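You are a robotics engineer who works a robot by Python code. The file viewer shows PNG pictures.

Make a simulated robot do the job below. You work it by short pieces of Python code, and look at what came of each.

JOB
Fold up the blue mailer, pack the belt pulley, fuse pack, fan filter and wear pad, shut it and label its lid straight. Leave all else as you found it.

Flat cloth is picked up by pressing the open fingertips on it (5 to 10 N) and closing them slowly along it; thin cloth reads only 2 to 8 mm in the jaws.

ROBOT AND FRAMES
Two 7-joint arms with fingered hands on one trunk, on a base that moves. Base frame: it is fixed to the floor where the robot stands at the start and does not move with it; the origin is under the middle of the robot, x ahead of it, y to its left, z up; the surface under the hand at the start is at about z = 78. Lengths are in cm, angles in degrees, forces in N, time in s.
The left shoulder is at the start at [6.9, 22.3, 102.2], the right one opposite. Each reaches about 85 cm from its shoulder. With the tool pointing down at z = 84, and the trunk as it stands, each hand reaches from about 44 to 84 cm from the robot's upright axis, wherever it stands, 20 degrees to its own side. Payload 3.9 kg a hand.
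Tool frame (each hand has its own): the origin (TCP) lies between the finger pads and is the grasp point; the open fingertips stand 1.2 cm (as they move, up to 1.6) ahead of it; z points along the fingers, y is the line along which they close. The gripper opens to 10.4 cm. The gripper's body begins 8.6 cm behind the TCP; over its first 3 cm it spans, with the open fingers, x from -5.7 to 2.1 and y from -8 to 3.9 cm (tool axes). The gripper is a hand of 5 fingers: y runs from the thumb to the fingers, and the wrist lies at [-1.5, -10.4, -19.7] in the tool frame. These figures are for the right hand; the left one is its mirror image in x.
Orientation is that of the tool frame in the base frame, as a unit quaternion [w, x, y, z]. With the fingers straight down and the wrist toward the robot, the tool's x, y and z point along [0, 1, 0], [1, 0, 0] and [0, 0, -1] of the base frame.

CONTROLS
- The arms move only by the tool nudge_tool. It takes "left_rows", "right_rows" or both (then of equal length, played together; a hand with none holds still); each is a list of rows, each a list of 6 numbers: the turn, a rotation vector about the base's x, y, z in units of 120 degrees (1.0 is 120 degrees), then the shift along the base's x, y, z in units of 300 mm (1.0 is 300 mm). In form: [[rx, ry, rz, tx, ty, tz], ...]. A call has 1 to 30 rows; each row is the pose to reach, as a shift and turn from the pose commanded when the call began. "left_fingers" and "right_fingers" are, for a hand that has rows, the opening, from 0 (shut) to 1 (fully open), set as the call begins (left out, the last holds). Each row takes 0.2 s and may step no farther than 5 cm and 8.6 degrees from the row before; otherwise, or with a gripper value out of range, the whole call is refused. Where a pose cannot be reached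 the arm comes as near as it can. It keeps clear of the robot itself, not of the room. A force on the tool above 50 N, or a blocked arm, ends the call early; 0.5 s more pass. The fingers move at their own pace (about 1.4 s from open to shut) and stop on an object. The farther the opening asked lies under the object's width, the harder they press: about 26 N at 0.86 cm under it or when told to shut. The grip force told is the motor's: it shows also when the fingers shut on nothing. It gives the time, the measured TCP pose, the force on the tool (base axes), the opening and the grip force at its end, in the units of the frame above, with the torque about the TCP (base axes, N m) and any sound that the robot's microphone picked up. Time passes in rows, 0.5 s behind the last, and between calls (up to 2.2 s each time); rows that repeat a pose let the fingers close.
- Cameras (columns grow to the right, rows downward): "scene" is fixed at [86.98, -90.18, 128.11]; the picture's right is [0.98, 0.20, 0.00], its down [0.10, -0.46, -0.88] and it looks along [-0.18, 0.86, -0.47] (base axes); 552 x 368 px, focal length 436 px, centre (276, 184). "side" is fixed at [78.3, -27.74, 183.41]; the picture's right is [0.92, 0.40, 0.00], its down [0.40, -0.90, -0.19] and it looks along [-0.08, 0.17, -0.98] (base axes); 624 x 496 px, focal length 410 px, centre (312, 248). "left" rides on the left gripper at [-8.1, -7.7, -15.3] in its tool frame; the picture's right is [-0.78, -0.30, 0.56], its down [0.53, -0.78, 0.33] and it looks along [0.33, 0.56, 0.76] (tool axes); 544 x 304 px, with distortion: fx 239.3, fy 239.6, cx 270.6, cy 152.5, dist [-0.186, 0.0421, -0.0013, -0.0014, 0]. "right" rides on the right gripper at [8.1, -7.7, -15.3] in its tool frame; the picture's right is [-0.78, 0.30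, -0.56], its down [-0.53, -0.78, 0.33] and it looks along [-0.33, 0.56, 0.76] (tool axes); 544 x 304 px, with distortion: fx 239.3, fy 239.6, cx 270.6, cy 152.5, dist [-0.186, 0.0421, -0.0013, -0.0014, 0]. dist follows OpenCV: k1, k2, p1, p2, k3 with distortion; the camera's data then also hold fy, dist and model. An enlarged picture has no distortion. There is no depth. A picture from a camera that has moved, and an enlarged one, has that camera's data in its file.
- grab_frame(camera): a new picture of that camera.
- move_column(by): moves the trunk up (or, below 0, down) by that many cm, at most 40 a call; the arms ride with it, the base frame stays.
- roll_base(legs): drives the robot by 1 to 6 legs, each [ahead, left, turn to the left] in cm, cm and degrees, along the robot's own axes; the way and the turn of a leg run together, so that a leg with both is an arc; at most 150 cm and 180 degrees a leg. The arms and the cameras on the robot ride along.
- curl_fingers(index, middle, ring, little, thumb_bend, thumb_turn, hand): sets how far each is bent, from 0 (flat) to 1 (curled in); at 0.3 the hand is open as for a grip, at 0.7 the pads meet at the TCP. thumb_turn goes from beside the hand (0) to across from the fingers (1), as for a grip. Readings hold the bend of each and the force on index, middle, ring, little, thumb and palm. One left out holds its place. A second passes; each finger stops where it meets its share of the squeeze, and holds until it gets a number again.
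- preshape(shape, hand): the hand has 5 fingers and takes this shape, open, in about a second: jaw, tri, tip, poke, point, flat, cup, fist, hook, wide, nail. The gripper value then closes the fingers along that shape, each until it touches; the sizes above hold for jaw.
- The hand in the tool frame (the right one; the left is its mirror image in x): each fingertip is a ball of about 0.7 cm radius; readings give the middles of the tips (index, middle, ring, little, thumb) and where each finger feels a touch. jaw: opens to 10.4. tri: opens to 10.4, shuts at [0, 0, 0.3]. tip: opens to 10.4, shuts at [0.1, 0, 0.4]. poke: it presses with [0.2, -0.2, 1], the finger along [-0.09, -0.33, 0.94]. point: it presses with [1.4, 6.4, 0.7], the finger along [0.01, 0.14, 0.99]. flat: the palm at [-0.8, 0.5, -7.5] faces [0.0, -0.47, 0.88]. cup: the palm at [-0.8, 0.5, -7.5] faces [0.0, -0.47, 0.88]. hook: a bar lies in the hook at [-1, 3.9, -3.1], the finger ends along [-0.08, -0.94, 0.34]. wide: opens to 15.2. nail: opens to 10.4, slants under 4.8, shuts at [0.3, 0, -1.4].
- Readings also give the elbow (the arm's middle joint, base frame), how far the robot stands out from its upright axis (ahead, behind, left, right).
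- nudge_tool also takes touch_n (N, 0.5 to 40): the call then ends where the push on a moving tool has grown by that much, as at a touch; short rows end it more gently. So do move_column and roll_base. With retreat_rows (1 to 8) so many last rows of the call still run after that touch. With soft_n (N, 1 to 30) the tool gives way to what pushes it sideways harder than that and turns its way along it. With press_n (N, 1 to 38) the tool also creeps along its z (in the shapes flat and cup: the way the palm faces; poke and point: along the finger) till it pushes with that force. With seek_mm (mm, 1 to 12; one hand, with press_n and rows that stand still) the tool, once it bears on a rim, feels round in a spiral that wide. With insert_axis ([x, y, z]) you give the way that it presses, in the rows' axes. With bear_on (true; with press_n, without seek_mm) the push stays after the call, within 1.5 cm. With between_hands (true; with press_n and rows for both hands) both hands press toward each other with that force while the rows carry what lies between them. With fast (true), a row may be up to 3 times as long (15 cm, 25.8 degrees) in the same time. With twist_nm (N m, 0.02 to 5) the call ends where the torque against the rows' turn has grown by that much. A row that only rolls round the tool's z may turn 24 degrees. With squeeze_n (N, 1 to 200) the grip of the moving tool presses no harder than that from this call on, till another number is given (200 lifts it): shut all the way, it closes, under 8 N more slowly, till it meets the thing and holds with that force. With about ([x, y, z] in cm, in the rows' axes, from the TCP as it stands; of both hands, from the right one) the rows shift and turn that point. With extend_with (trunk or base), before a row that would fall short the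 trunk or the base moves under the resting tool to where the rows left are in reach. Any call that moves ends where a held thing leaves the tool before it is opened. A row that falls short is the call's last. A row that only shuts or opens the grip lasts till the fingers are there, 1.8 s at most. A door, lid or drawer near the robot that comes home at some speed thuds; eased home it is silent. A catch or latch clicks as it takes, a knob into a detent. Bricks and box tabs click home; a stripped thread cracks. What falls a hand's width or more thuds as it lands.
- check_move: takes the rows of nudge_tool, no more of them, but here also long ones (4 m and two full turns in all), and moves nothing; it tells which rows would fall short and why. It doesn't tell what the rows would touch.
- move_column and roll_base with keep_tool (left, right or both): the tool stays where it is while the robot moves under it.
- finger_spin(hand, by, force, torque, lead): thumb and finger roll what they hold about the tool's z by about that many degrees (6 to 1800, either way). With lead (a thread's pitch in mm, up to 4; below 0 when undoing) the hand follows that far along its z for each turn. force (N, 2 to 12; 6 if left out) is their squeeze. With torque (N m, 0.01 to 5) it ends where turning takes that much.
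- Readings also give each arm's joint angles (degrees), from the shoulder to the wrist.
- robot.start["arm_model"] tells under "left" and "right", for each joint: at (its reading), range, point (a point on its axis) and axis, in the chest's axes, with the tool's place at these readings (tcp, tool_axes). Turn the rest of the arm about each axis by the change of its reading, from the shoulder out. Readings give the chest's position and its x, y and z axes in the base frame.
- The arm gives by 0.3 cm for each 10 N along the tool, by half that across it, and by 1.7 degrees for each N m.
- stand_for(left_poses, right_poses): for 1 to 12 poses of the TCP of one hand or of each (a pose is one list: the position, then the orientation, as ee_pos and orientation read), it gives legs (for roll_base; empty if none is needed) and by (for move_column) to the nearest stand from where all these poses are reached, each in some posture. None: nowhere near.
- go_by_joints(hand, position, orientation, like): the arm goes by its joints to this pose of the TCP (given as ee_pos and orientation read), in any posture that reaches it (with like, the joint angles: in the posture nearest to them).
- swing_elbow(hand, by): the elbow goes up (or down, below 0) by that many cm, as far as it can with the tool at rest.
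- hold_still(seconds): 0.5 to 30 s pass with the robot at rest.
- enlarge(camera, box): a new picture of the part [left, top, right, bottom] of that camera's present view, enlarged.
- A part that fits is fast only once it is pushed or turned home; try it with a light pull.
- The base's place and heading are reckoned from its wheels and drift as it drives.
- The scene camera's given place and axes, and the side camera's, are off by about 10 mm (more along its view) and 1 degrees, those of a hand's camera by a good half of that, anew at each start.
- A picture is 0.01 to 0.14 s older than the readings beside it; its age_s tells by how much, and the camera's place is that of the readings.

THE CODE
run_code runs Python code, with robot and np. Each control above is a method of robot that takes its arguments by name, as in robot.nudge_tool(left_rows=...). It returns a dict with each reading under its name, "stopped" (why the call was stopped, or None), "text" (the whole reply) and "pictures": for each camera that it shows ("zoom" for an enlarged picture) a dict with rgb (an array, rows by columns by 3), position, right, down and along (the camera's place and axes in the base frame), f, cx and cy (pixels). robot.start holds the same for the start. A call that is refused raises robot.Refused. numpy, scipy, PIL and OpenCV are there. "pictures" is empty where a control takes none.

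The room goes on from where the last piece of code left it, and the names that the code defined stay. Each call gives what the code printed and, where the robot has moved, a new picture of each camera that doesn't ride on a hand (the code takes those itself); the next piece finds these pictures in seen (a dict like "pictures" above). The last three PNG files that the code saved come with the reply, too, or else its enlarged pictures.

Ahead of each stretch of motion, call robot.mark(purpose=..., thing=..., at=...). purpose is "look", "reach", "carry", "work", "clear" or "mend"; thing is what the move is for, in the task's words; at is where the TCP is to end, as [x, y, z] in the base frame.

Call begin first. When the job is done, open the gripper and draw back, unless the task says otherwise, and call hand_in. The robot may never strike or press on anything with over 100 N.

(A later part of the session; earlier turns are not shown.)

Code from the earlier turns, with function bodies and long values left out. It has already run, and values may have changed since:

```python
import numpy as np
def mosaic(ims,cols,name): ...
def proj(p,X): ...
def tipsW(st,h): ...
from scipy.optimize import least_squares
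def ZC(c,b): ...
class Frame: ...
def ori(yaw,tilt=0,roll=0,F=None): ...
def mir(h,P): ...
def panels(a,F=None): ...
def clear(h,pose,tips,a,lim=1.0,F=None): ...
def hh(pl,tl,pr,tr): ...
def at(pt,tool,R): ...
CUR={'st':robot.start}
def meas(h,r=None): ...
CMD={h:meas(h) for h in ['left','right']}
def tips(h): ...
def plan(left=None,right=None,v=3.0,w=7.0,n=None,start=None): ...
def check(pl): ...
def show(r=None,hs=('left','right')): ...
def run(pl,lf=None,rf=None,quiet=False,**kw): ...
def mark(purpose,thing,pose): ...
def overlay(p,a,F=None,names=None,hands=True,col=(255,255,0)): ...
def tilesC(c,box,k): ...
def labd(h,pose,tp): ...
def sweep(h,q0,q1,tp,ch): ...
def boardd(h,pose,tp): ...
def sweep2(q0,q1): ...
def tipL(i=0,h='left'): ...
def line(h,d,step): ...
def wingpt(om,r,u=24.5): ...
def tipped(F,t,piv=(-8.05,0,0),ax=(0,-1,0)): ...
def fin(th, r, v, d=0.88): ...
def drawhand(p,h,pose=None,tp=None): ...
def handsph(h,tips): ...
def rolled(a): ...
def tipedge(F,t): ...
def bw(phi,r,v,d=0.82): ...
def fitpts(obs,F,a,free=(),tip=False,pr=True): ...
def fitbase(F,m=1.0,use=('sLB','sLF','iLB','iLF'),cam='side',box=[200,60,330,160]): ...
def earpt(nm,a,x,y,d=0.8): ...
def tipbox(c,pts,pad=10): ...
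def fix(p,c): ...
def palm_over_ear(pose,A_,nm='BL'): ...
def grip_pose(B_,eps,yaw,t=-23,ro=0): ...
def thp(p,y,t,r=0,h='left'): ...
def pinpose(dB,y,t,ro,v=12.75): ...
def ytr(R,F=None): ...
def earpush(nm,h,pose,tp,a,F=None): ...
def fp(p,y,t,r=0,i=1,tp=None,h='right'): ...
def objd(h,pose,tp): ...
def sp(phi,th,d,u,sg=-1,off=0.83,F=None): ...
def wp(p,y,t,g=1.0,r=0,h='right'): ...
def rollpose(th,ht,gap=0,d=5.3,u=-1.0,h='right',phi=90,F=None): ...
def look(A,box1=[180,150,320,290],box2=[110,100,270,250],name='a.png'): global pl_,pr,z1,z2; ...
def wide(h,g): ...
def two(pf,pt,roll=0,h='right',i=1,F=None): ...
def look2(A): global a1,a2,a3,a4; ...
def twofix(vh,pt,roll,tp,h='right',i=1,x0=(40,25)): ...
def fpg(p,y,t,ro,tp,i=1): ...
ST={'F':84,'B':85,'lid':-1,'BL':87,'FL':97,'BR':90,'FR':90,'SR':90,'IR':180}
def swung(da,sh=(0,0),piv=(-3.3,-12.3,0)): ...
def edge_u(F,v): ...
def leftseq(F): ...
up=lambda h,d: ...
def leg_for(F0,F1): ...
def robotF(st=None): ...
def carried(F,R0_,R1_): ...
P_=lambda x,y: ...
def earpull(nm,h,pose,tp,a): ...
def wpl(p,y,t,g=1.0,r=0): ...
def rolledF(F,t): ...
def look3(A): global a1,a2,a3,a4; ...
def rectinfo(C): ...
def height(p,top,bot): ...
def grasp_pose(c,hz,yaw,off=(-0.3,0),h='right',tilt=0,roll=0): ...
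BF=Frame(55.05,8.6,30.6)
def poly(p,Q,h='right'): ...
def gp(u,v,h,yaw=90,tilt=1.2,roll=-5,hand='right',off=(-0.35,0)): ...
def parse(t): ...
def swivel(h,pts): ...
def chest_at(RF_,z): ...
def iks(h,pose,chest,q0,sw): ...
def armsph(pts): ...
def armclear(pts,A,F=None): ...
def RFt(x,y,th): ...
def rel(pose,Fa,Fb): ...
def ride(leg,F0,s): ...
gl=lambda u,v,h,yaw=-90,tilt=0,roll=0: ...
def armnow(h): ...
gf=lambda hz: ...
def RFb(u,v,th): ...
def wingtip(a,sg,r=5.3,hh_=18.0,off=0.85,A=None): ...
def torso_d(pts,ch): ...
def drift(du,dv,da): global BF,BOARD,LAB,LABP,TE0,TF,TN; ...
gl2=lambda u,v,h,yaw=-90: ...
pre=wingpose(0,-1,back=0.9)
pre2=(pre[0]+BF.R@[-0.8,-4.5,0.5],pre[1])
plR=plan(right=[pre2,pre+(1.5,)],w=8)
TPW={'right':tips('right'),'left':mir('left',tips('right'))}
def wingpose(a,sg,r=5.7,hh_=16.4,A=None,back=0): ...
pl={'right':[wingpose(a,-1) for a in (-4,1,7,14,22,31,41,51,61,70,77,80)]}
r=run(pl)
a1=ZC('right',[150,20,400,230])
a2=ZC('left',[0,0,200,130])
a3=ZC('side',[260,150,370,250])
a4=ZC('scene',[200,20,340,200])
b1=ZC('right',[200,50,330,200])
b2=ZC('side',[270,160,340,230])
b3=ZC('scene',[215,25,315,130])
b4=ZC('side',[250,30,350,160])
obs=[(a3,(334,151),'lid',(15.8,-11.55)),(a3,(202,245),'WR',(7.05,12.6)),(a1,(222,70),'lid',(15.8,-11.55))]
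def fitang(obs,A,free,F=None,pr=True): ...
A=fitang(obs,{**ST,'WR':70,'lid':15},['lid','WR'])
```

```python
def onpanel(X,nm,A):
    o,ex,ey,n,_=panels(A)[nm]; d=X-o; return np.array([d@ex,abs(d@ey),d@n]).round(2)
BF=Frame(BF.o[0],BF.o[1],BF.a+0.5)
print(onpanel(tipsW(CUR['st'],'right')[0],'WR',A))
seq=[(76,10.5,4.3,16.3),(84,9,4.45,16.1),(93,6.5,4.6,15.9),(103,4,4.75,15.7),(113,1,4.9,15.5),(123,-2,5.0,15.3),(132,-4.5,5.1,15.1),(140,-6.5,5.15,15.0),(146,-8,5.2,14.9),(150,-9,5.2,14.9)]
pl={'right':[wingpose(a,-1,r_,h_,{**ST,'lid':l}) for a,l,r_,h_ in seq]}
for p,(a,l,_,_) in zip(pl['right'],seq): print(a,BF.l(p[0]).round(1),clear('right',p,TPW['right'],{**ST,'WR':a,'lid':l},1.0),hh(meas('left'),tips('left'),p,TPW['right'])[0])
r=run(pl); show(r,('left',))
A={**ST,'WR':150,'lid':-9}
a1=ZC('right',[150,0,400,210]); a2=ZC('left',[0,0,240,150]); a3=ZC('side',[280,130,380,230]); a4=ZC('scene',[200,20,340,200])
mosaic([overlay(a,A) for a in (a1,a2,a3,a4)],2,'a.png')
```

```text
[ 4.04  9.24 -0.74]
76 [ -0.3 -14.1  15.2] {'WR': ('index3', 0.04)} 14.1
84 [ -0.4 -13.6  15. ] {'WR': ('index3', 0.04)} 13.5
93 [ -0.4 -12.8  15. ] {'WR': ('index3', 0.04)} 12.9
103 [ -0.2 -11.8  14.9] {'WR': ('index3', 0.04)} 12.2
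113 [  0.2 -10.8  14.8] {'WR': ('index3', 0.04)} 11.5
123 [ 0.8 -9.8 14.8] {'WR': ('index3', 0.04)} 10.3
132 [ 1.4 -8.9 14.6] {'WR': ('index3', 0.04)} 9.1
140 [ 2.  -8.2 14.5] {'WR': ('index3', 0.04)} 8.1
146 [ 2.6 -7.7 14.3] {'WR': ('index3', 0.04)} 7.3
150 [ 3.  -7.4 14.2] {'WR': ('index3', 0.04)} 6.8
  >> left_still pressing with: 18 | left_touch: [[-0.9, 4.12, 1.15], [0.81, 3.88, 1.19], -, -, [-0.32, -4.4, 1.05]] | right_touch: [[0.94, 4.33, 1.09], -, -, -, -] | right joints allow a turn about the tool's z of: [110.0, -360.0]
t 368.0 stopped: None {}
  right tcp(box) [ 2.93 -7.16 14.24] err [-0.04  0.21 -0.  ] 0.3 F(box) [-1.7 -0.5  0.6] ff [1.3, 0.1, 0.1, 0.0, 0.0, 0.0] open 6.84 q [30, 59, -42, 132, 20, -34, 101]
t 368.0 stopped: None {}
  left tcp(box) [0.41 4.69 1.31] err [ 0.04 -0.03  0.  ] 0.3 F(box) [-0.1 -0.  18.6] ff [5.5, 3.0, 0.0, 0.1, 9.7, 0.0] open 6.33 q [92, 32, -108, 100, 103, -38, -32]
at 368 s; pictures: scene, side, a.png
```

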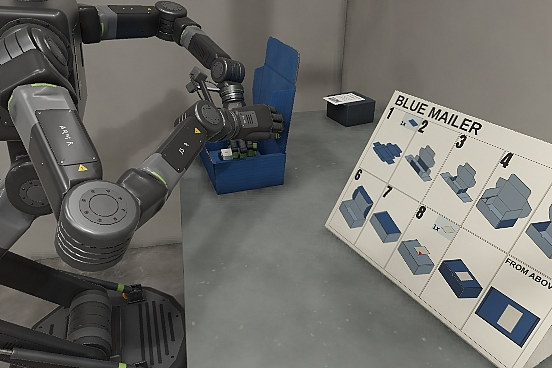

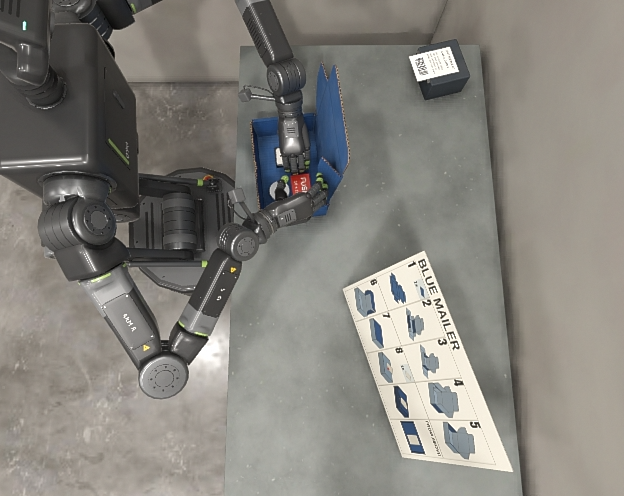

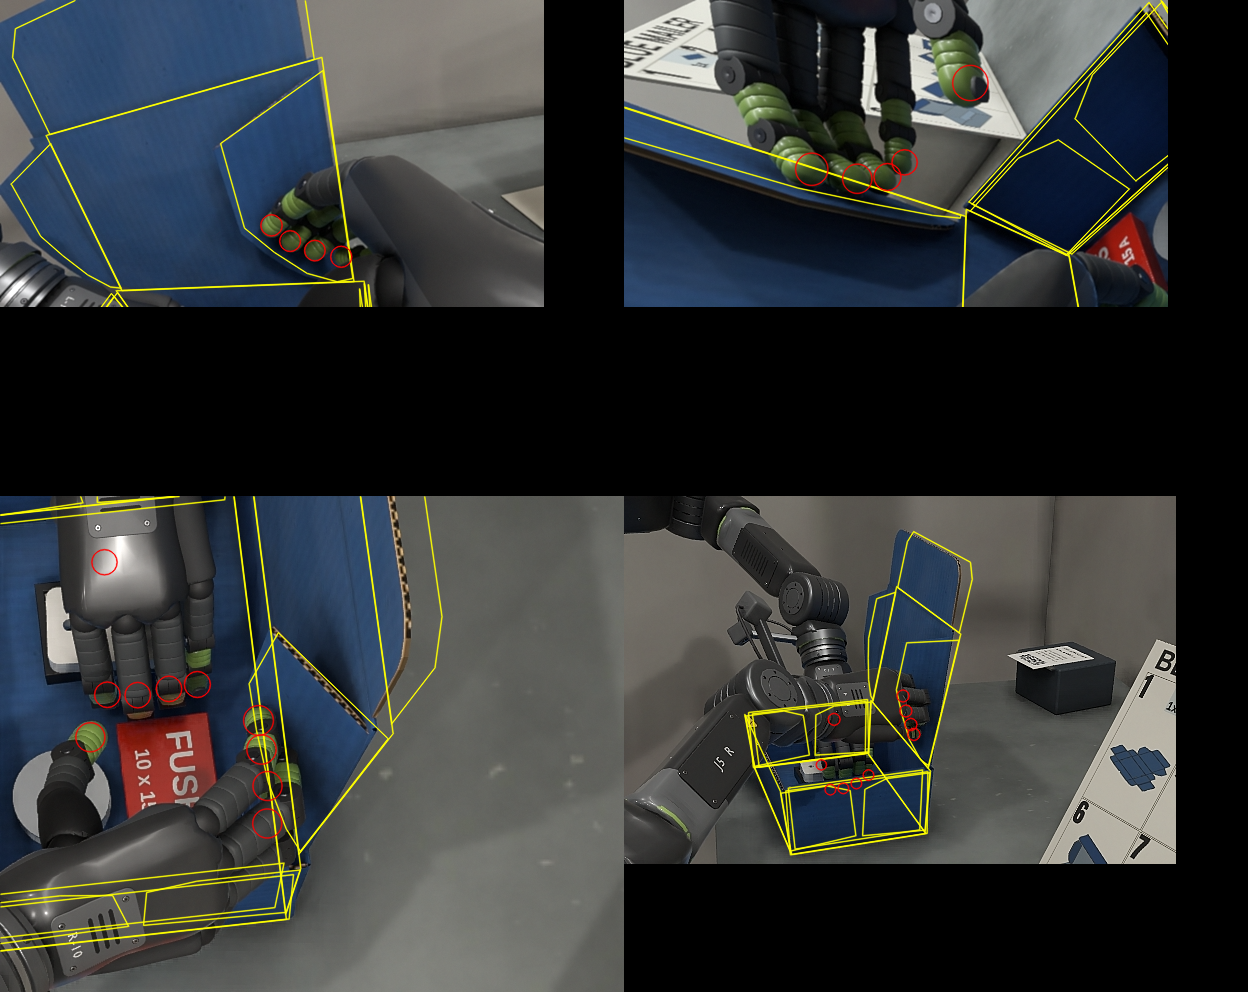

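```python
obs=[(a3,(375,721-496),'lid',(15.8,-11.55)),(a3,(274,630-496),'WR',(7.05,12.6)),(a1,(217,146),'WR',(7.05,12.6)),(a1,(321,60),'lid',(15.8,-11.55))]
A=fitang(obs,A,['lid','WR']); print(onpanel(tipsW(CUR['st'],'right')[0],'WR',A))
mosaic([overlay(a,A) for a in (a1,a2,a3,a4)],2,'a.png')
```

```text
fit {'lid': np.float64(-6.3), 'WR': np.float64(154.2)} res [0.54 0.06 0.05 0.2 ]
[ 5.16  7.02 -0.76]
at 368 s; pictures: a.png
```

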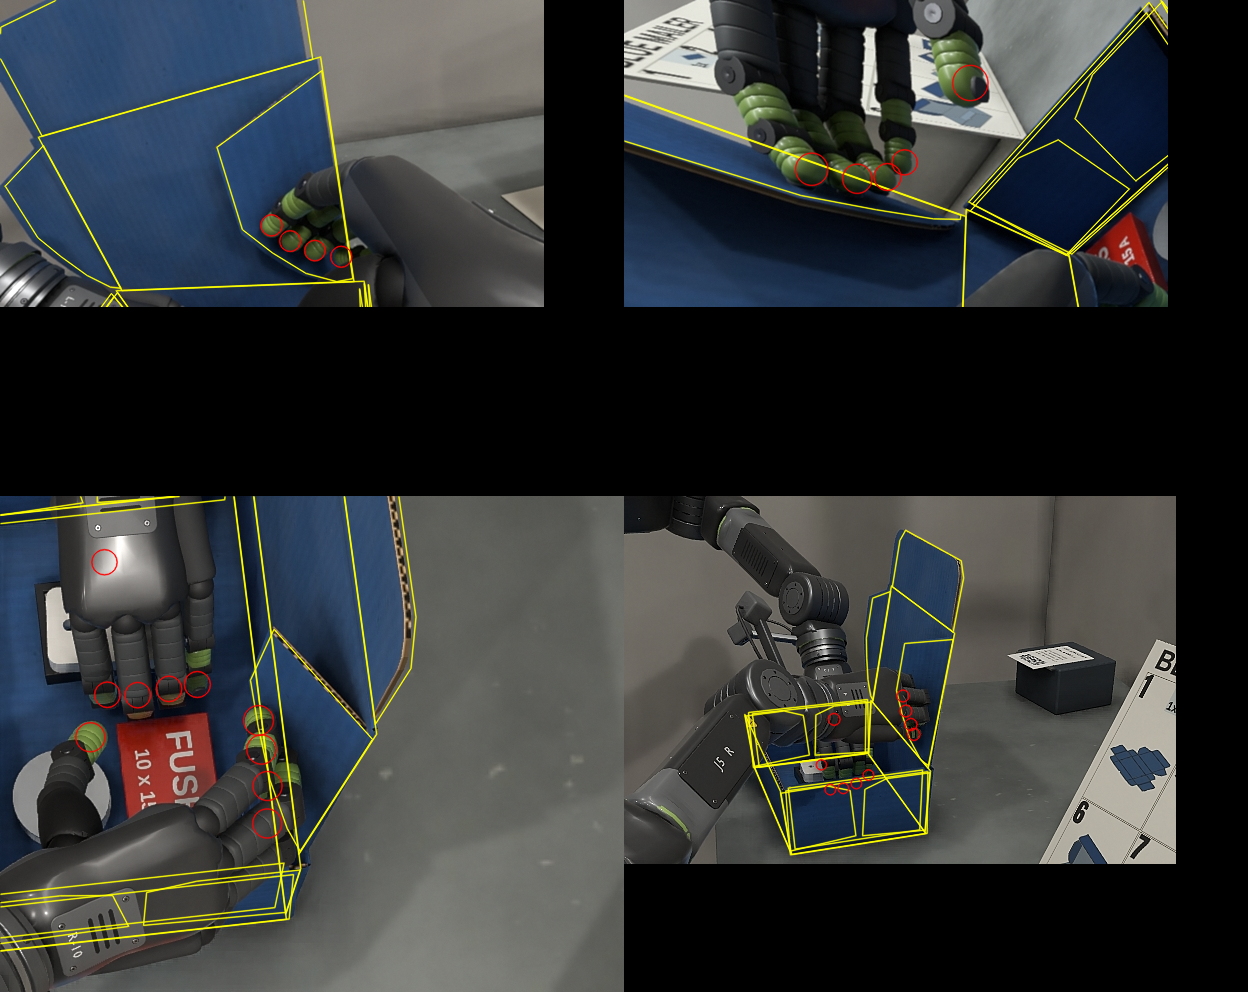

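```python
seq=[(159,-6.7),(163,-7),(165,-7.2),(165,-7.2),(160,-6.5),(150,-5),(138,-3.5),(125,-2),(112,-1),(100,0),(90,1),(84,1)]
def wp2(a,l,sg=-1,r_=5.2,h_=15.1):
    h='left' if sg>0 else 'right'
    return at(wingtip(a,sg,r_,h_,0.78,{**ST,'lid':l}),TPW[h][0],ori(-sg*8,np.interp(a,[80,150,165],[17,22,24]),-sg*55))
pl={'right':[wp2(a,l) for a,l in seq]}
for p,(a,l) in zip(pl['right'],seq): print(a,clear('right',p,TPW['right'],{**ST,'WR':a,'lid':l},0.8))
r=run(pl); show(r,('left',))
A={**ST,'WR':90,'lid':1}
a1=ZC('right',[150,0,400,210]); a2=ZC('left',[0,0,240,150]); a3=ZC('side',[270,140,370,240]); a4=ZC('scene',[200,20,340,200])
mosaic([overlay(a,A) for a in (a1,a2,a3,a4)],2,'a.png')
```

```text
159 {'lid': ('ring2', 0.5), 'WR': ('middle2', -0.2)}
163 {'lid': ('ring2', 0.18), 'WR': ('middle2', -0.35)}
165 {'lid': ('ring2', 0.02), 'WR': ('middle2', -0.42)}
165 {'lid': ('ring2', 0.02), 'WR': ('middle2', -0.42)}
160 {'lid': ('ring2', 0.43), 'WR': ('middle2', -0.24)}
150 {'WR': ('index3', -0.01)}
138 {'WR': ('index3', -0.01)}
125 {'WR': ('index3', -0.01)}
112 {'WR': ('index3', -0.01)}
100 {'WR': ('index3', -0.01)}
90 {'WR': ('index3', -0.01)}
84 {'WR': ('index3', -0.01)}
  >> left_still pressing with: 18 | left_touch: [[-0.92, 4.02, 1.07], [0.66, 3.95, 1.14], -, -, [-0.39, -4.38, 1.14]] | right joints allow a turn about the tool's z of: [120.0, -360.0]
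t 370.8 stopped: None {}
  right tcp(box) [ -0.02 -12.9   14.28] err [ 0.06  0.14 -0.02] 0.2 F(box) [-0.4  0.6  0.7] ff [0.1, 0.0, 0.1, 0.0, 0.0, 0.0] open 7.0 q [24, 77, -39, 133, 30, -18, 101]
t 370.8 stopped: None {}
  left tcp(box) [0.38 4.59 1.41] err [ 0.01 -0.14  0.1 ] 0.3 F(box) [ 0.8 -0.1 18.2] ff [6.0, 2.8, 0.1, 0.0, 9.3, 0.1] open 6.32 q [92, 32, -108, 101, 103, -38, -32]
at 371 s; pictures: scene, side, a.png
```

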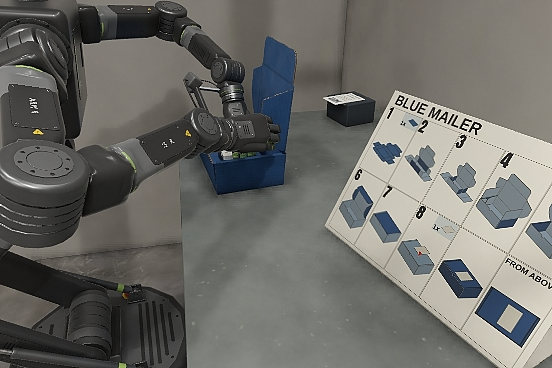

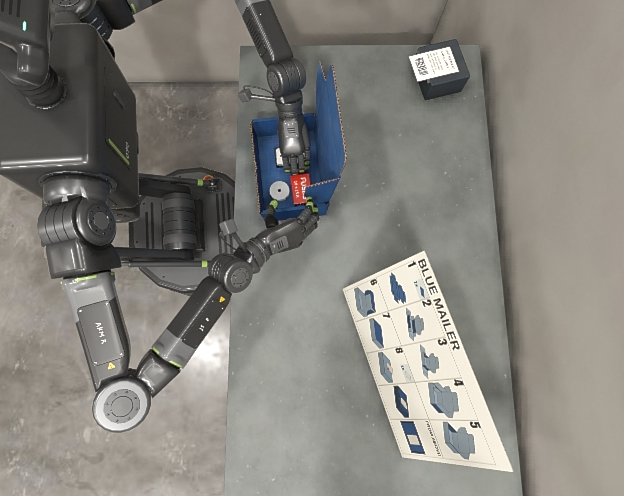

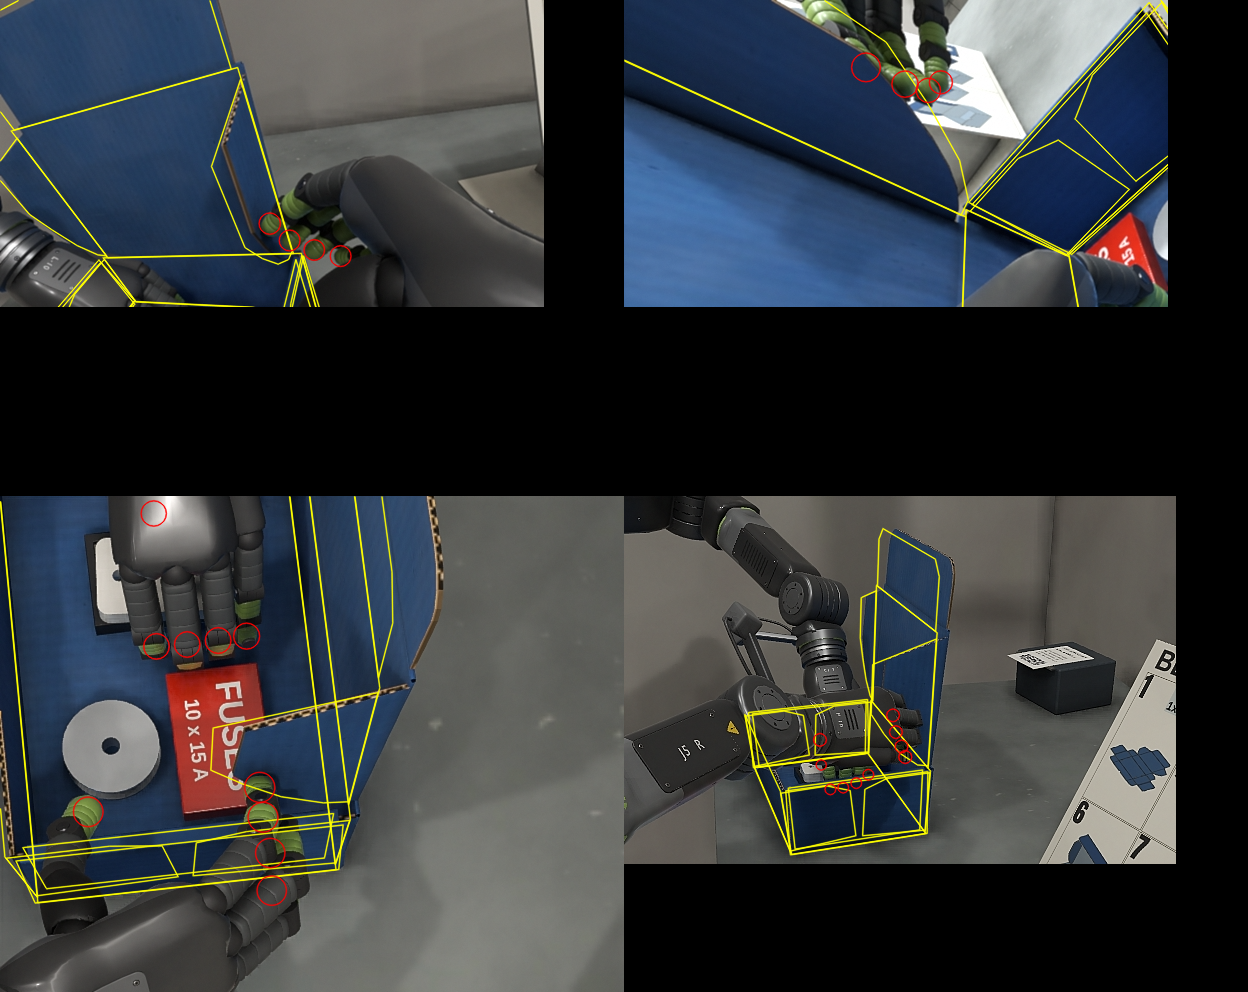

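```python
b1=ZC('side',[240,100,360,230]); b2=ZC('side',[285,150,355,215]); b3=ZC('right',[215,30,300,185]); b4=ZC('side',[240,40,350,145])
mosaic([b['rgb'] for b in (b1,b2,b3,b4)],2,'b.png')
obs=[(a3,(414,683-496),'lid',(15.8,-11.55)),(a3,(244,731-496),'WR',(7.05,12.6)),(a1,(224,143),'WR',(7.05,12.6)),(a1,(243,66),'lid',(15.8,-11.55))]
A=fitang(obs,A,['lid','WR']); print(onpanel(tipsW(CUR['st'],'right')[0],'WR',A))
mosaic([overlay(a,A) for a in (b1,b2,b3,b4)],2,'a.png')
```

```text
fit {'lid': np.float64(-4.5), 'WR': np.float64(85.9)} res [0.07 0.06 0.02 0.21]
[ 5.61  6.64 -0.69]
at 371 s; pictures: b.png, a.png
```

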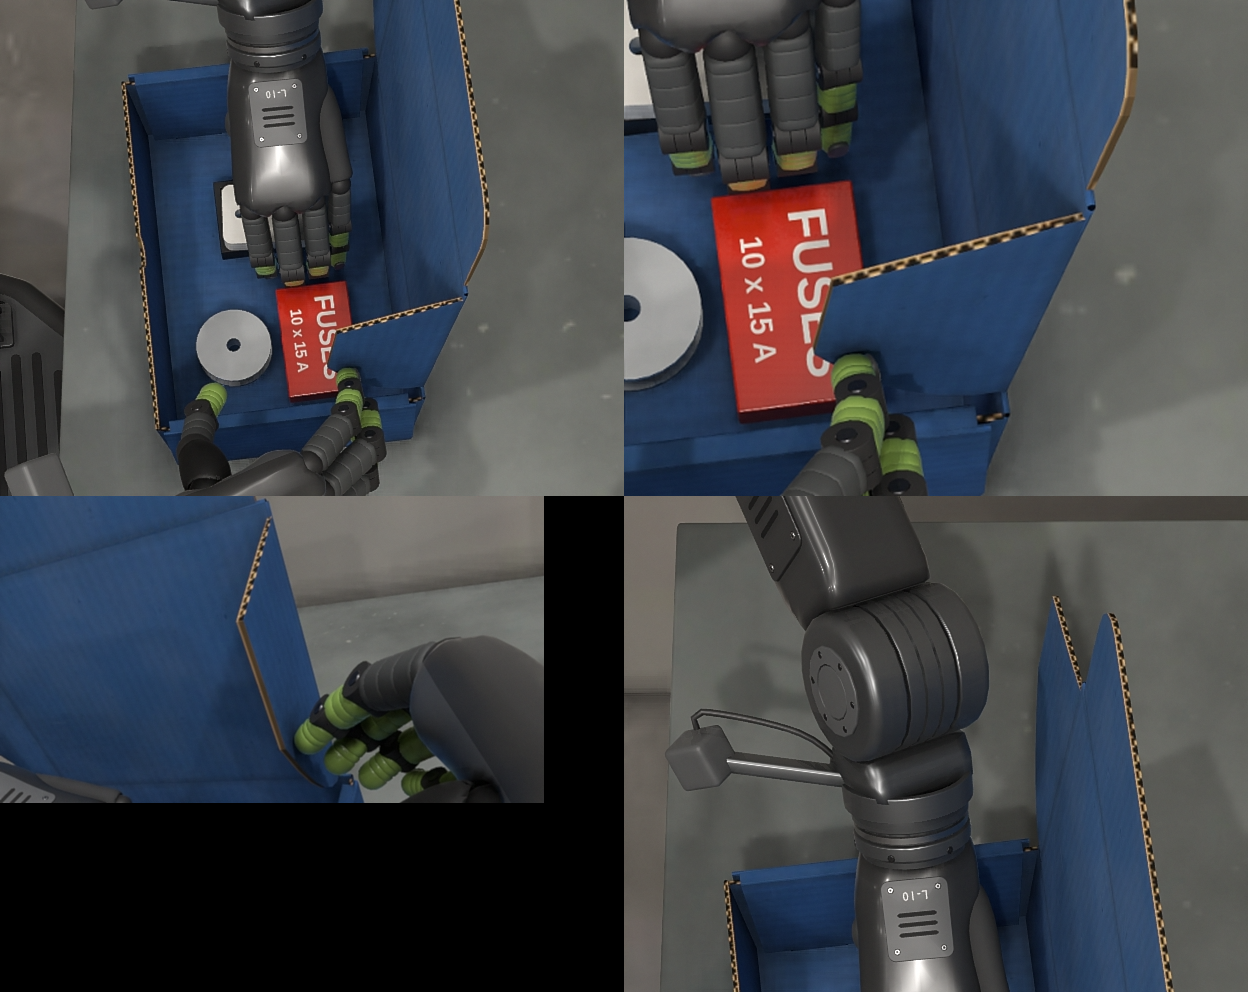

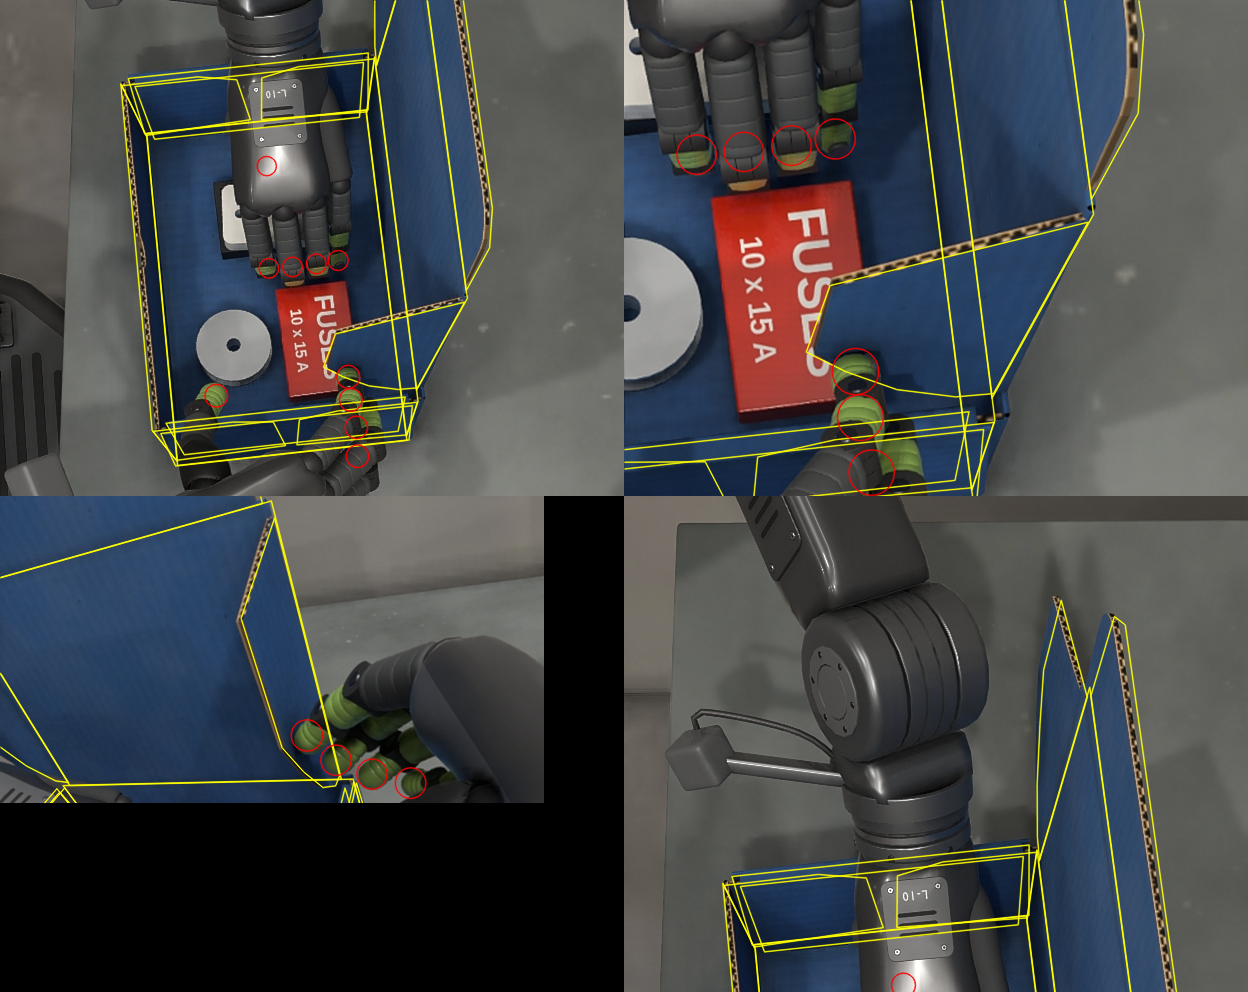

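```python
BF=Frame(BF.o[0]+0.06,BF.o[1]+0.06,BF.a+0.2); ST.update({'B':85.5,'lid':-3.7,'WR':85})
def wp2(a,l,sg=-1,r_=5.5,h_=15.3):
    h='left' if sg>0 else 'right'
    return at(wingtip(a,sg,r_,h_,0.78,{**ST,'lid':l}),TPW[h][0],ori(-sg*8,np.interp(a,[80,130,172],[17,26,38]),-sg*55))
seq=[(92,-3.7),(108,-4),(126,-4.5),(144,-5),(158,-5.5),(167,-6),(172,-6.5),(174,-6.8),(174,-6.8)]
pl={'right':[wp2(a,l) for a,l in seq]}
for p,(a,l) in zip(pl['right'],seq): print(a,clear('right',p,TPW['right'],{**ST,'WR':a,'lid':l},0.8),hh(meas('left'),tips('left'),p,TPW['right']))
ck=check(pl)
r=run(pl); show(r,('left',))
A={**ST,'WR':174,'lid':-6.8}
a1=ZC('right',[150,0,400,210]); a2=ZC('left',[0,0,240,150]); a3=ZC('side',[290,140,370,220]); a4=ZC('scene',[200,20,340,200])
mosaic([overlay(a,A) for a in (a1,a2,a3,a4)],2,'a.png')
```

```text
92 {'WR': ('index3', -0.01)} (12.1, 'middle1', 'thumb3')
108 {'WR': ('index3', -0.01)} (10.4, 'middle1', 'thumb3')
126 {'WR': ('index3', -0.01)} (8.3, 'middle1', 'thumb3')
144 {'WR': ('index3', -0.01)} (6.0, 'middle1', 'thumb3')
158 {'WR': ('middle3', -0.1)} (4.3, 'middle1', 'thumb3')
167 {'lid': ('ring2', 0.39), 'WR': ('middle3', -0.26)} (3.4, 'middle1', 'thumb3')
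172 {'lid': ('ring2', -0.04), 'WR': ('ring3', -0.36)} (3.1, 'middle1', 'thumb3')
174 {'lid': ('ring2', -0.23), 'WR': ('ring3', -0.46)} (3.0, 'middle1', 'thumb3')
174 {'lid': ('ring2', -0.23), 'WR': ('ring3', -0.46)} (3.0, 'middle1', 'thumb3')
check: every row is in reach
right fingertips at the last pose, as now bent (base frame): [[65.2, 8.7, 93.5], [65.8, 7.9, 92.0], [66.5, 6.8, 90.8], [67.0, 5.2, 90.2], [57.7, 7.3, 90.0]]
  >> left_still pressing with: 18 | left_touch: [[-0.9, 4.04, 1.22], [0.65, 3.97, 1.19], -, -, [-0.43, -4.38, 1.17]] | right_touch: [-, [-1.59, 4.64, 0.66], [-3.12, 4.11, 0.85], -, -] | right joints allow a turn about the tool's z of: [110.0, -310.0]
t 373.1 stopped: None {}
  right tcp(box) [ 5.15 -5.07 13.57] err [-0.04  0.09 -0.02] 0.6 F(box) [-4.4 -2.1  3.2] ff [0.1, 1.2, 3.6, 0.1, 0.1, 0.1] open 6.89 q [18, 39, -36, 131, -11, -44, 104]
t 373.1 stopped: None {}
  left tcp(box) [0.3  4.57 1.41] err [ 0.   -0.13  0.1 ] 0.3 F(box) [ 0.8  0.3 17.3] ff [5.6, 2.4, 0.0, 0.0, 9.6, 0.0] open 6.32 q [92, 32, -108, 100, 103, -38, -32]
at 373 s; pictures: scene, side, a.png
```

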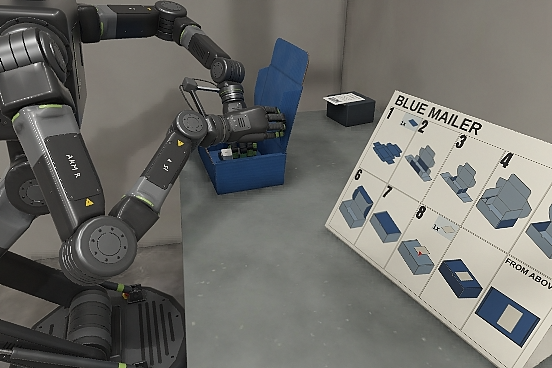

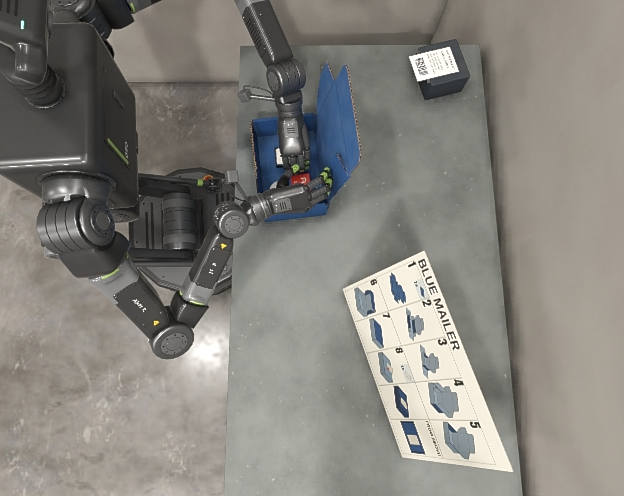

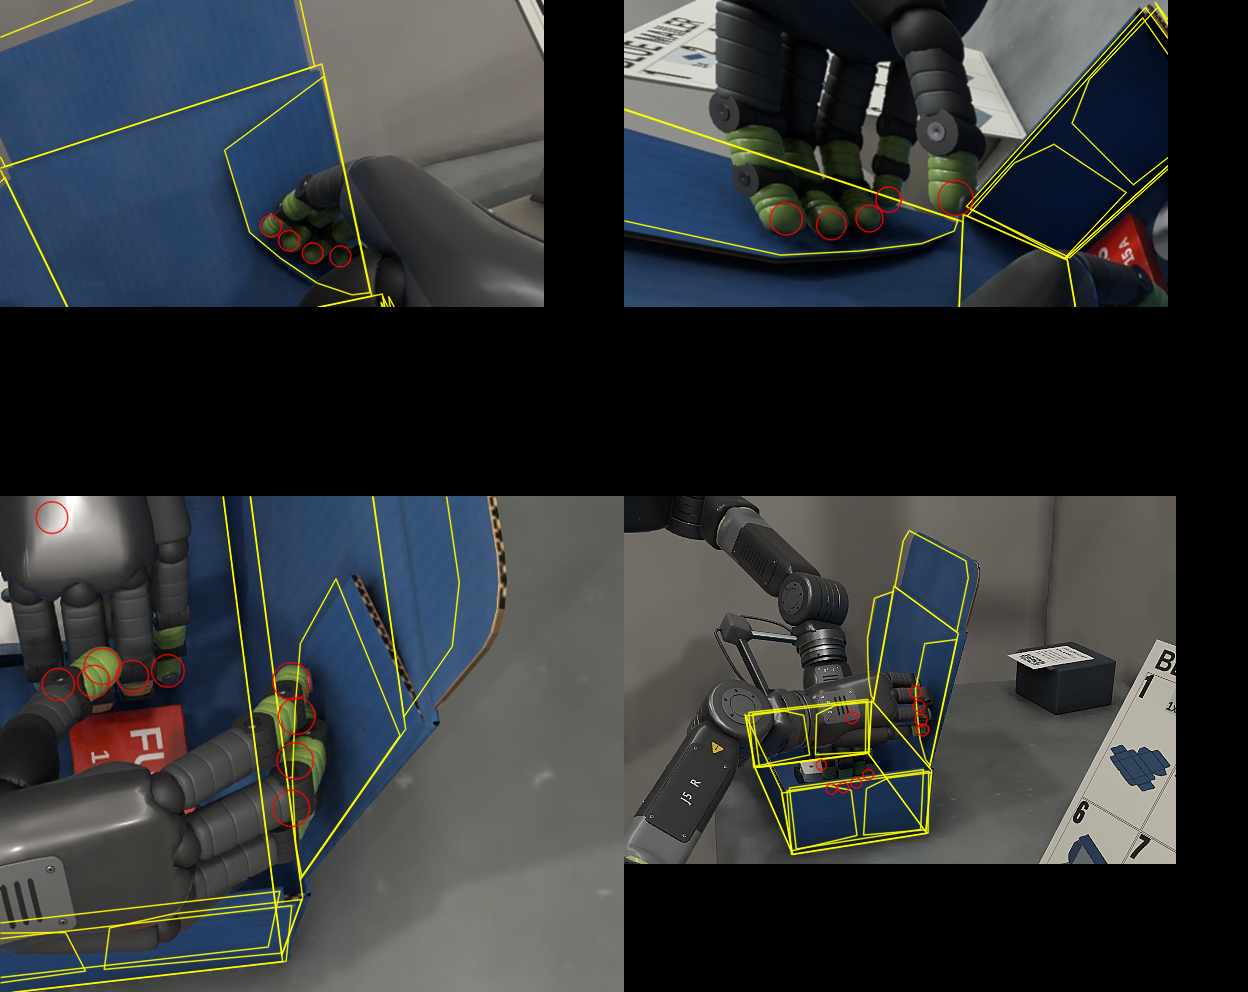

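```python
seq=[(168,-6.5),(156,-6),(142,-6),(128,-6),(114,-6),(101,-6),(90,-6)]
P=[wp2(a,l) for a,l in seq]; e_=wp2(80,-6); P+=[(e_[0]+BF.R@[-0.8,0,0],e_[1]),(e_[0]+BF.R@[-1.8,-0.1,0],e_[1])]
mark('clear','blue mailer (right lid wing)',P[-1])
r=run({'right':P})
A={**ST,'WR':90,'lid':-7}
a1=ZC('right',[150,0,400,210]); a2=ZC('side',[250,40,380,150]); a3=ZC('side',[280,140,370,230]); a4=ZC('scene',[200,20,340,200])
mosaic([overlay(a,A) for a in (a1,a2,a3,a4)],2,'a.png')
```

```text
>> left_still pressing with: 18 | left_touch: [[-0.92, 3.93, 1.1], [0.74, 3.9, 1.14], -, -, [-0.4, -4.39, 1.16]] | right joints allow a turn about the tool's z of: [120.0, -360.0]
t 375.4 stopped: None {}
  right tcp(box) [ -0.85 -13.42  15.09] err [ 0.13  0.14 -0.  ] 0.4 F(box) [ 0.7 -0.6  0.4] ff [0.0, 0.1, 0.0, 0.1, 0.1, 0.0] open 6.98 q [23, 80, -37, 134, 31, -17, 101]
at 375 s; pictures: scene, side, a.png
```

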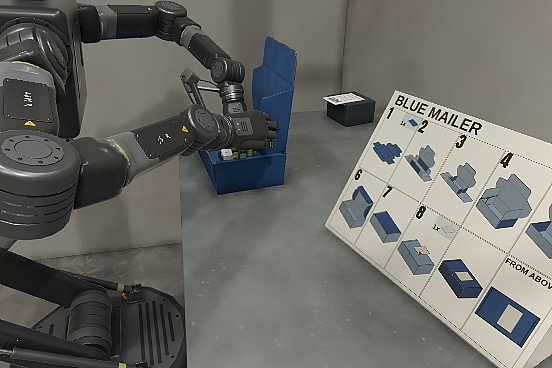

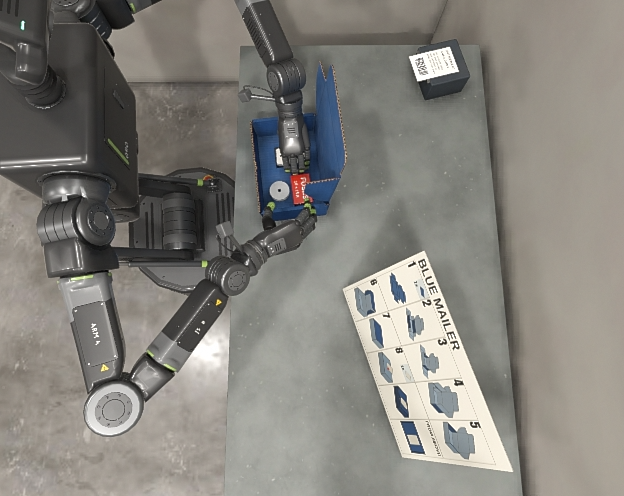

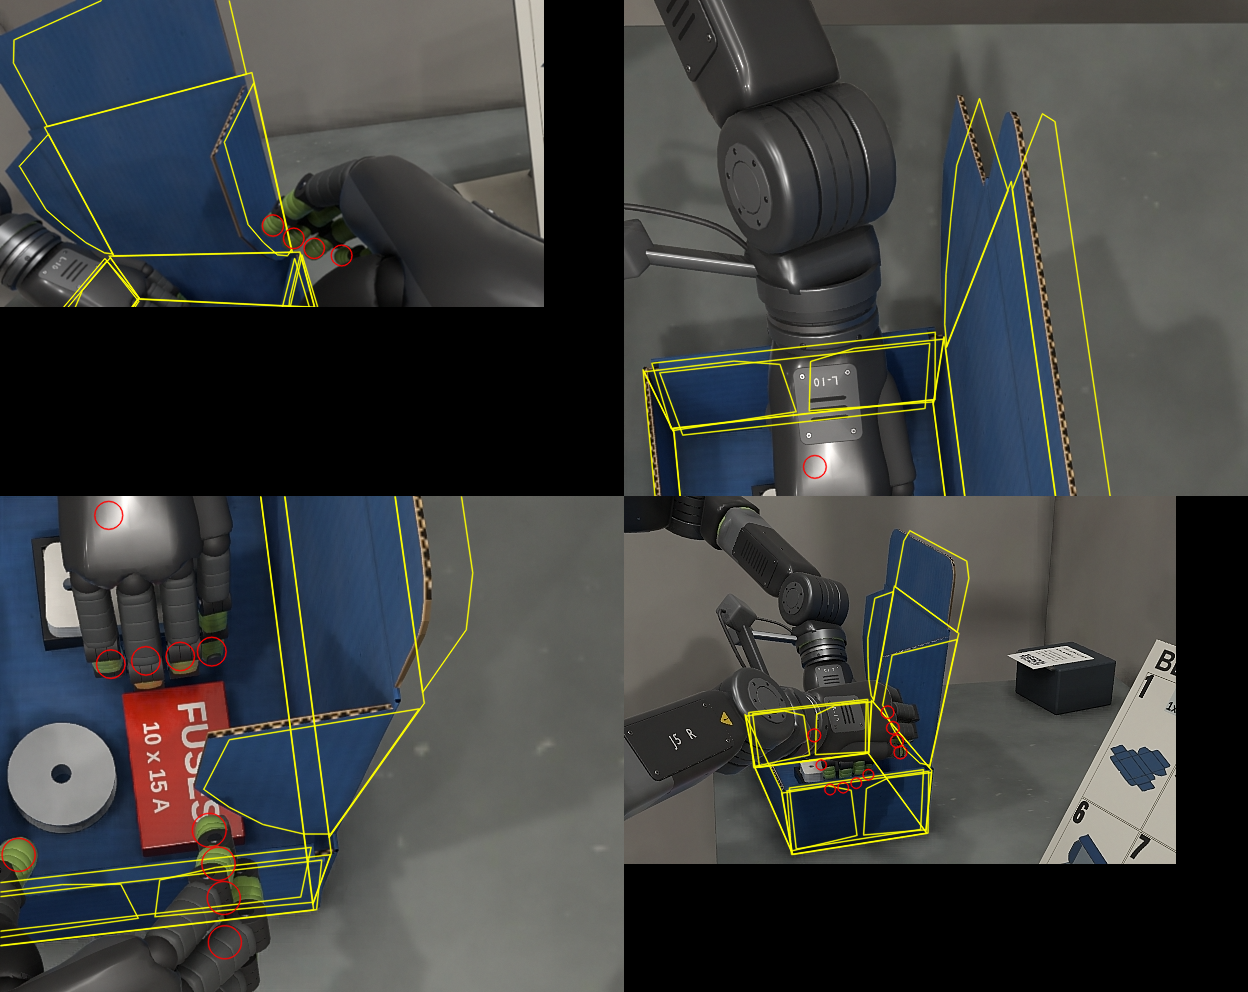

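```python
obs=[(a3,(397,700-496),'lid',(15.8,-11.55)),(a3,(208,735-496),'WR',(7.05,12.6)),(a1,(212,153),'WR',(7.05,12.6)),(a2,(959-624,96),'WL',(7.05,12.6))]
A=fitang(obs,A,['lid','WR','WL']); ST.update({'lid':A['lid'],'WR':A['WR']})
for h in('left','right'): CMD[h]=meas(h)
gR=0.5; tR=wide('right',gR)-[0,0,0.3]; tL=TPW['left']
holdR=(BF.w([-3.2,-4.4,1.55]),ori(90,0,-11)); print(clear('right',holdR,tR,ST,2.5),np.array([BF.l(holdR[0]+holdR[1]@t) for t in tR]).round(1))
def wl(a,l=None,r_=5.6,h_=14.6,back=0,sg=1):
    l=ST['lid'] if l is None else l; h='left' if sg>0 else 'right'
    return at(wingtip(a,sg,r_,h_,0.8+back,{**ST,'lid':l}),TPW[h][0],ori(-sg*np.interp(a,[0,90],[0,8]),np.interp(a,[0,80,130,172],[-4,12,26,38]),-sg*55))
pre=wl(0,back=0.8); print(clear('left',pre,tL,ST,2),clear('left',wl(0),tL,ST,2))
L0=CMD['left']; R0=CMD['right']
WLp=[(L0[0]+[0,0,1.0],L0[1],0.8),gl2(0.5,5.0,5.5)+(2.0,),gl2(-0.3,5.8,10),(BF.w([-1.5,12,13.5]),ori(-72,0,-8)),(BF.w([-0.5,22,14.8]),ori(-38,0,-30)),(pre[0]+BF.R@[-0.8,4.6,0.3],pre[1]),pre+(1.5,)]
WRp=[(R0[0]+BF.R@[-3,-0.8,0.3],ori(22,16,45)),(BF.w([-6.5,-10.5,14.5]),ori(62,6,14)),(BF.w([-4.6,-5.2,11]),ori(86,0,-8)),(BF.w([-3.5,-4.4,6]),holdR[1]),(BF.w([-3.25,-4.4,2.6]),holdR[1],1.5),holdR+(0.8,)]
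pl=plan(left=WLp,right=WRp,w=8)
for a,b in zip(pl['left'],pl['right']):
    print(BF.l(a[0]).round(1),clear('left',a,tL,ST,1.3),'|',BF.l(b[0]).round(1),clear('right',b,tR,ST,1.3),hh(a,tL,b,tR)[0])
check(pl);
```

```text
fit {'lid': np.float64(-3.3), 'WR': np.float64(93.8), 'WL': np.float64(-28.8)} res [ 0.15  0.1   0.11 17.28]
{'base': ('index3', 0.23), 'F': ('palm', 2.15), 'FR': ('thumb1', 1.37), 'SR': ('thumb1', 1.67), 'IR': ('thumb1', 1.02), 'table': ('index3', 0.49)} [[-3.8  0.1  1.1]
 [-2.1  0.1  1.4]
 [-0.5  0.2  2.1]
 [ 0.7  0.2  4. ]
 [-3.2 -9.   1.4]]
{'WL': ('index3', 0.81)} {'WL': ('index3', 0.01)}
[0.3 4.6 1.5] {'base': ('middle3', 0.13), 'IL': ('thumb1', 1.11), 'table': ('middle3', 0.39)} | [ -1.2 -13.6  15.1] {} 14.0
[0.3 4.6 2.2] {'base': ('middle3', 0.8), 'IL': ('thumb1', 1.11), 'table': ('middle3', 1.06)} | [ -2.4 -14.   15.3] {} 13.7
[0.3 4.6 3.4] {'IL': ('thumb1', 1.11)} | [ -3.4 -14.3  15.4] {} 13.1
[0.2 4.8 5.1] {'IL': ('thumb2', 1.09)} | [ -4.  -14.1  15.4] {} 12.1
[-0.1  5.   7.4] {'IL': ('thumb2', 1.18)} | [ -4.4 -13.8  15.4] {} 10.8
[-0.6  5.5  9.7] {} | [ -4.8 -13.5  15.3] {} 9.8
[-1.   6.7 11.3] {} | [ -5.2 -13.1  15.3] {} 10.1
[-1.4  9.1 12.5] {} | [ -5.5 -12.7  15.2] {} 12.1
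[-1.5 11.5 13.4] {} | [ -5.8 -12.3  15.1] {} 14.5
[-1.5 13.4 13.8] {} | [ -6.1 -11.9  15. ] {} 16.0
[-1.5 15.2 14.1] {} | [ -6.2 -11.5  14.8] {'WR': ('little2', 1.2)} 17.4
[-1.4 17.1 14.4] {} | [ -6.4 -11.   14.7] {} 18.9
[-1.3 18.8 14.6] {} | [ -6.5 -10.6  14.5] {} 20.4
[-1.1 20.3 14.7] {} | [ -6.5 -10.   14.3] {} 21.5
[-0.7 21.5 14.8] {} | [-6.2 -9.2 13.9] {} 21.8
[-0.3 22.3 14.8] {} | [-5.9 -8.1 13.4] {} 21.5
[ 0.5 22.8 14.8] {} | [-5.4 -6.9 12.7] {} 21.2
[ 1.5 23.1 14.7] {} | [-5.  -5.9 11.9] {} 21.1
[ 2.7 23.3 14.7] {} | [-4.6 -5.2 11. ] {} 21.2
[ 3.9 23.2 14.6] {} | [-4.1 -4.7  9.1] {} 21.0
[ 5.1 23.1 14.5] {} | [-3.6 -4.4  6.7] {'IR': ('thumb2', 1.11)} 20.7
[ 6.  22.8 14.4] {} | [-3.4 -4.4  5.1] {'IR': ('thumb2', 1.07)} 20.6
[ 6.7 22.2 14.4] {} | [-3.3 -4.4  4. ] {'IR': ('thumb2', 1.07)} 20.4
[ 7.  21.3 14.3] {} | [-3.3 -4.4  3. ] {'IR': ('thumb1', 1.02)} 19.9
[ 7.2 20.  14.2] {'WL': ('index3', 1.0)} | [-3.2 -4.4  2.3] {'base': ('index3', 0.94), 'IR': ('thumb1', 1.02), 'table': ('index3', 1.2)} 18.9
[ 7.2 18.5 14.2] {'WL': ('index3', 0.83)} | [-3.2 -4.4  1.7] {'base': ('index3', 0.37), 'IR': ('thumb1', 1.02), 'table': ('index3', 0.63)} 17.7
[ 7.1 18.  14.1] {'WL': ('index3', 0.81)} | [-3.2 -4.4  1.6] {'base': ('index3', 0.23), 'IR': ('thumb1', 1.02), 'table': ('index3', 0.49)} 17.3
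check: every row is in reach
left fingertips at the last pose, as now bent (base frame): [[54.6, 29.6, 91.2], [54.1, 30.5, 89.9], [53.6, 31.6, 88.7], [53.0, 33.4, 88.1], [47.5, 26.2, 91.1]]
right fingertips at the last pose, as now bent (base frame): [[51.4, 6.8, 79.0], [52.8, 7.8, 79.3], [54.1, 8.6, 80.0], [55.1, 9.2, 81.5], [56.3, 0.1, 79.3]]
at 375 s; pictures: scene, side
```

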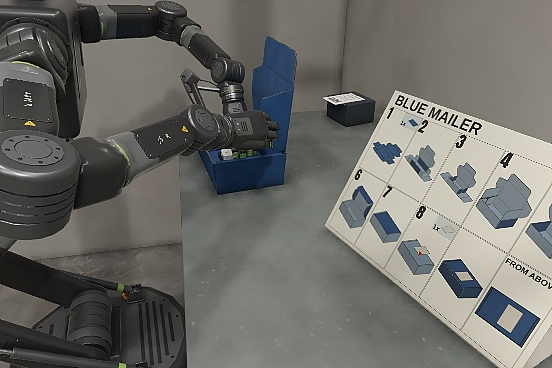

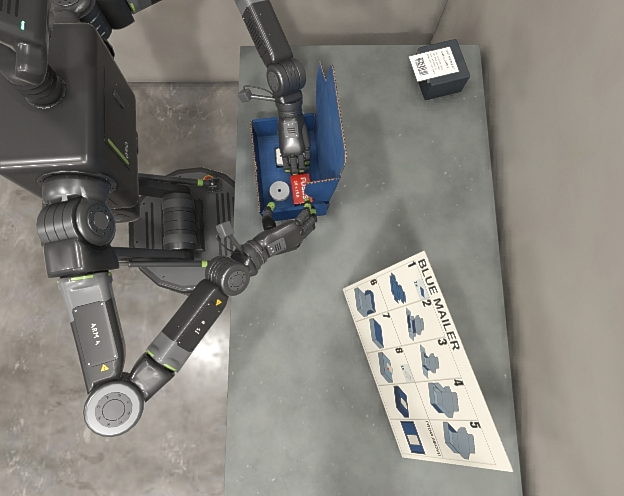

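```python
CMD['left']=(L0[0]-[0,0,0.75],L0[1])
mark('reach','blue mailer (left lid wing)',pre)
r=run(pl,lf=0.45,rf=gR)
for h in('left','right'): CMD[h]=meas(h)
print(r['left_fingertips'],r['right_fingertips'])
a1=ZC('left',[140,40,380,230]); a2=ZC('right',[140,60,400,290]); a3=ZC('side',[250,40,380,150]); a4=ZC('side',[240,130,350,230])
mosaic([overlay(a,ST) for a in (a1,a2,a3,a4)],2,'a.png')
```

```text
>> right_touch: [[1.02, 4.94, 1.1], -, -, -, -] | left joints allow a turn about the tool's z of: [0.0, -10.0] | right joints allow a turn about the tool's z of: [140.0, -190.0]
t 381.4 stopped: None {}
  left tcp(box) [ 7.08 18.52 13.85] err [-0.05  0.53 -0.27] 0.1 F(box) [-0.3 -0.3  0.6] ff [0.1, 0.1, 0.0, 0.0, 0.1, 0.1] open 6.82 q [106, 66, -120, 112, 119, -10, 34]
  right tcp(box) [-3.14 -4.15  1.55] err [ 0.06  0.25 -0.  ] 0.5 F(box) [ 0.  -0.5  1.8] ff [1.8, 0.0, 0.1, 0.0, 0.1, 0.1] open 7.73 q [58, 47, -68, 119, 72, -58, -30]
[[-0.61, 4.13, 0.4], [1.13, 4.17, 0.27], [2.76, 4.2, -0.01], [4.34, 4.41, -1.3], [0.03, -4.24, 0.3]] [[0.64, 4.52, 0.39], [-1.14, 4.43, 0.42], [-2.75, 4.58, 0.05], [-4.18, 4.42, -1.33], [0.07, -4.63, 0.27]]
at 381 s; pictures: scene, side, a.png
```

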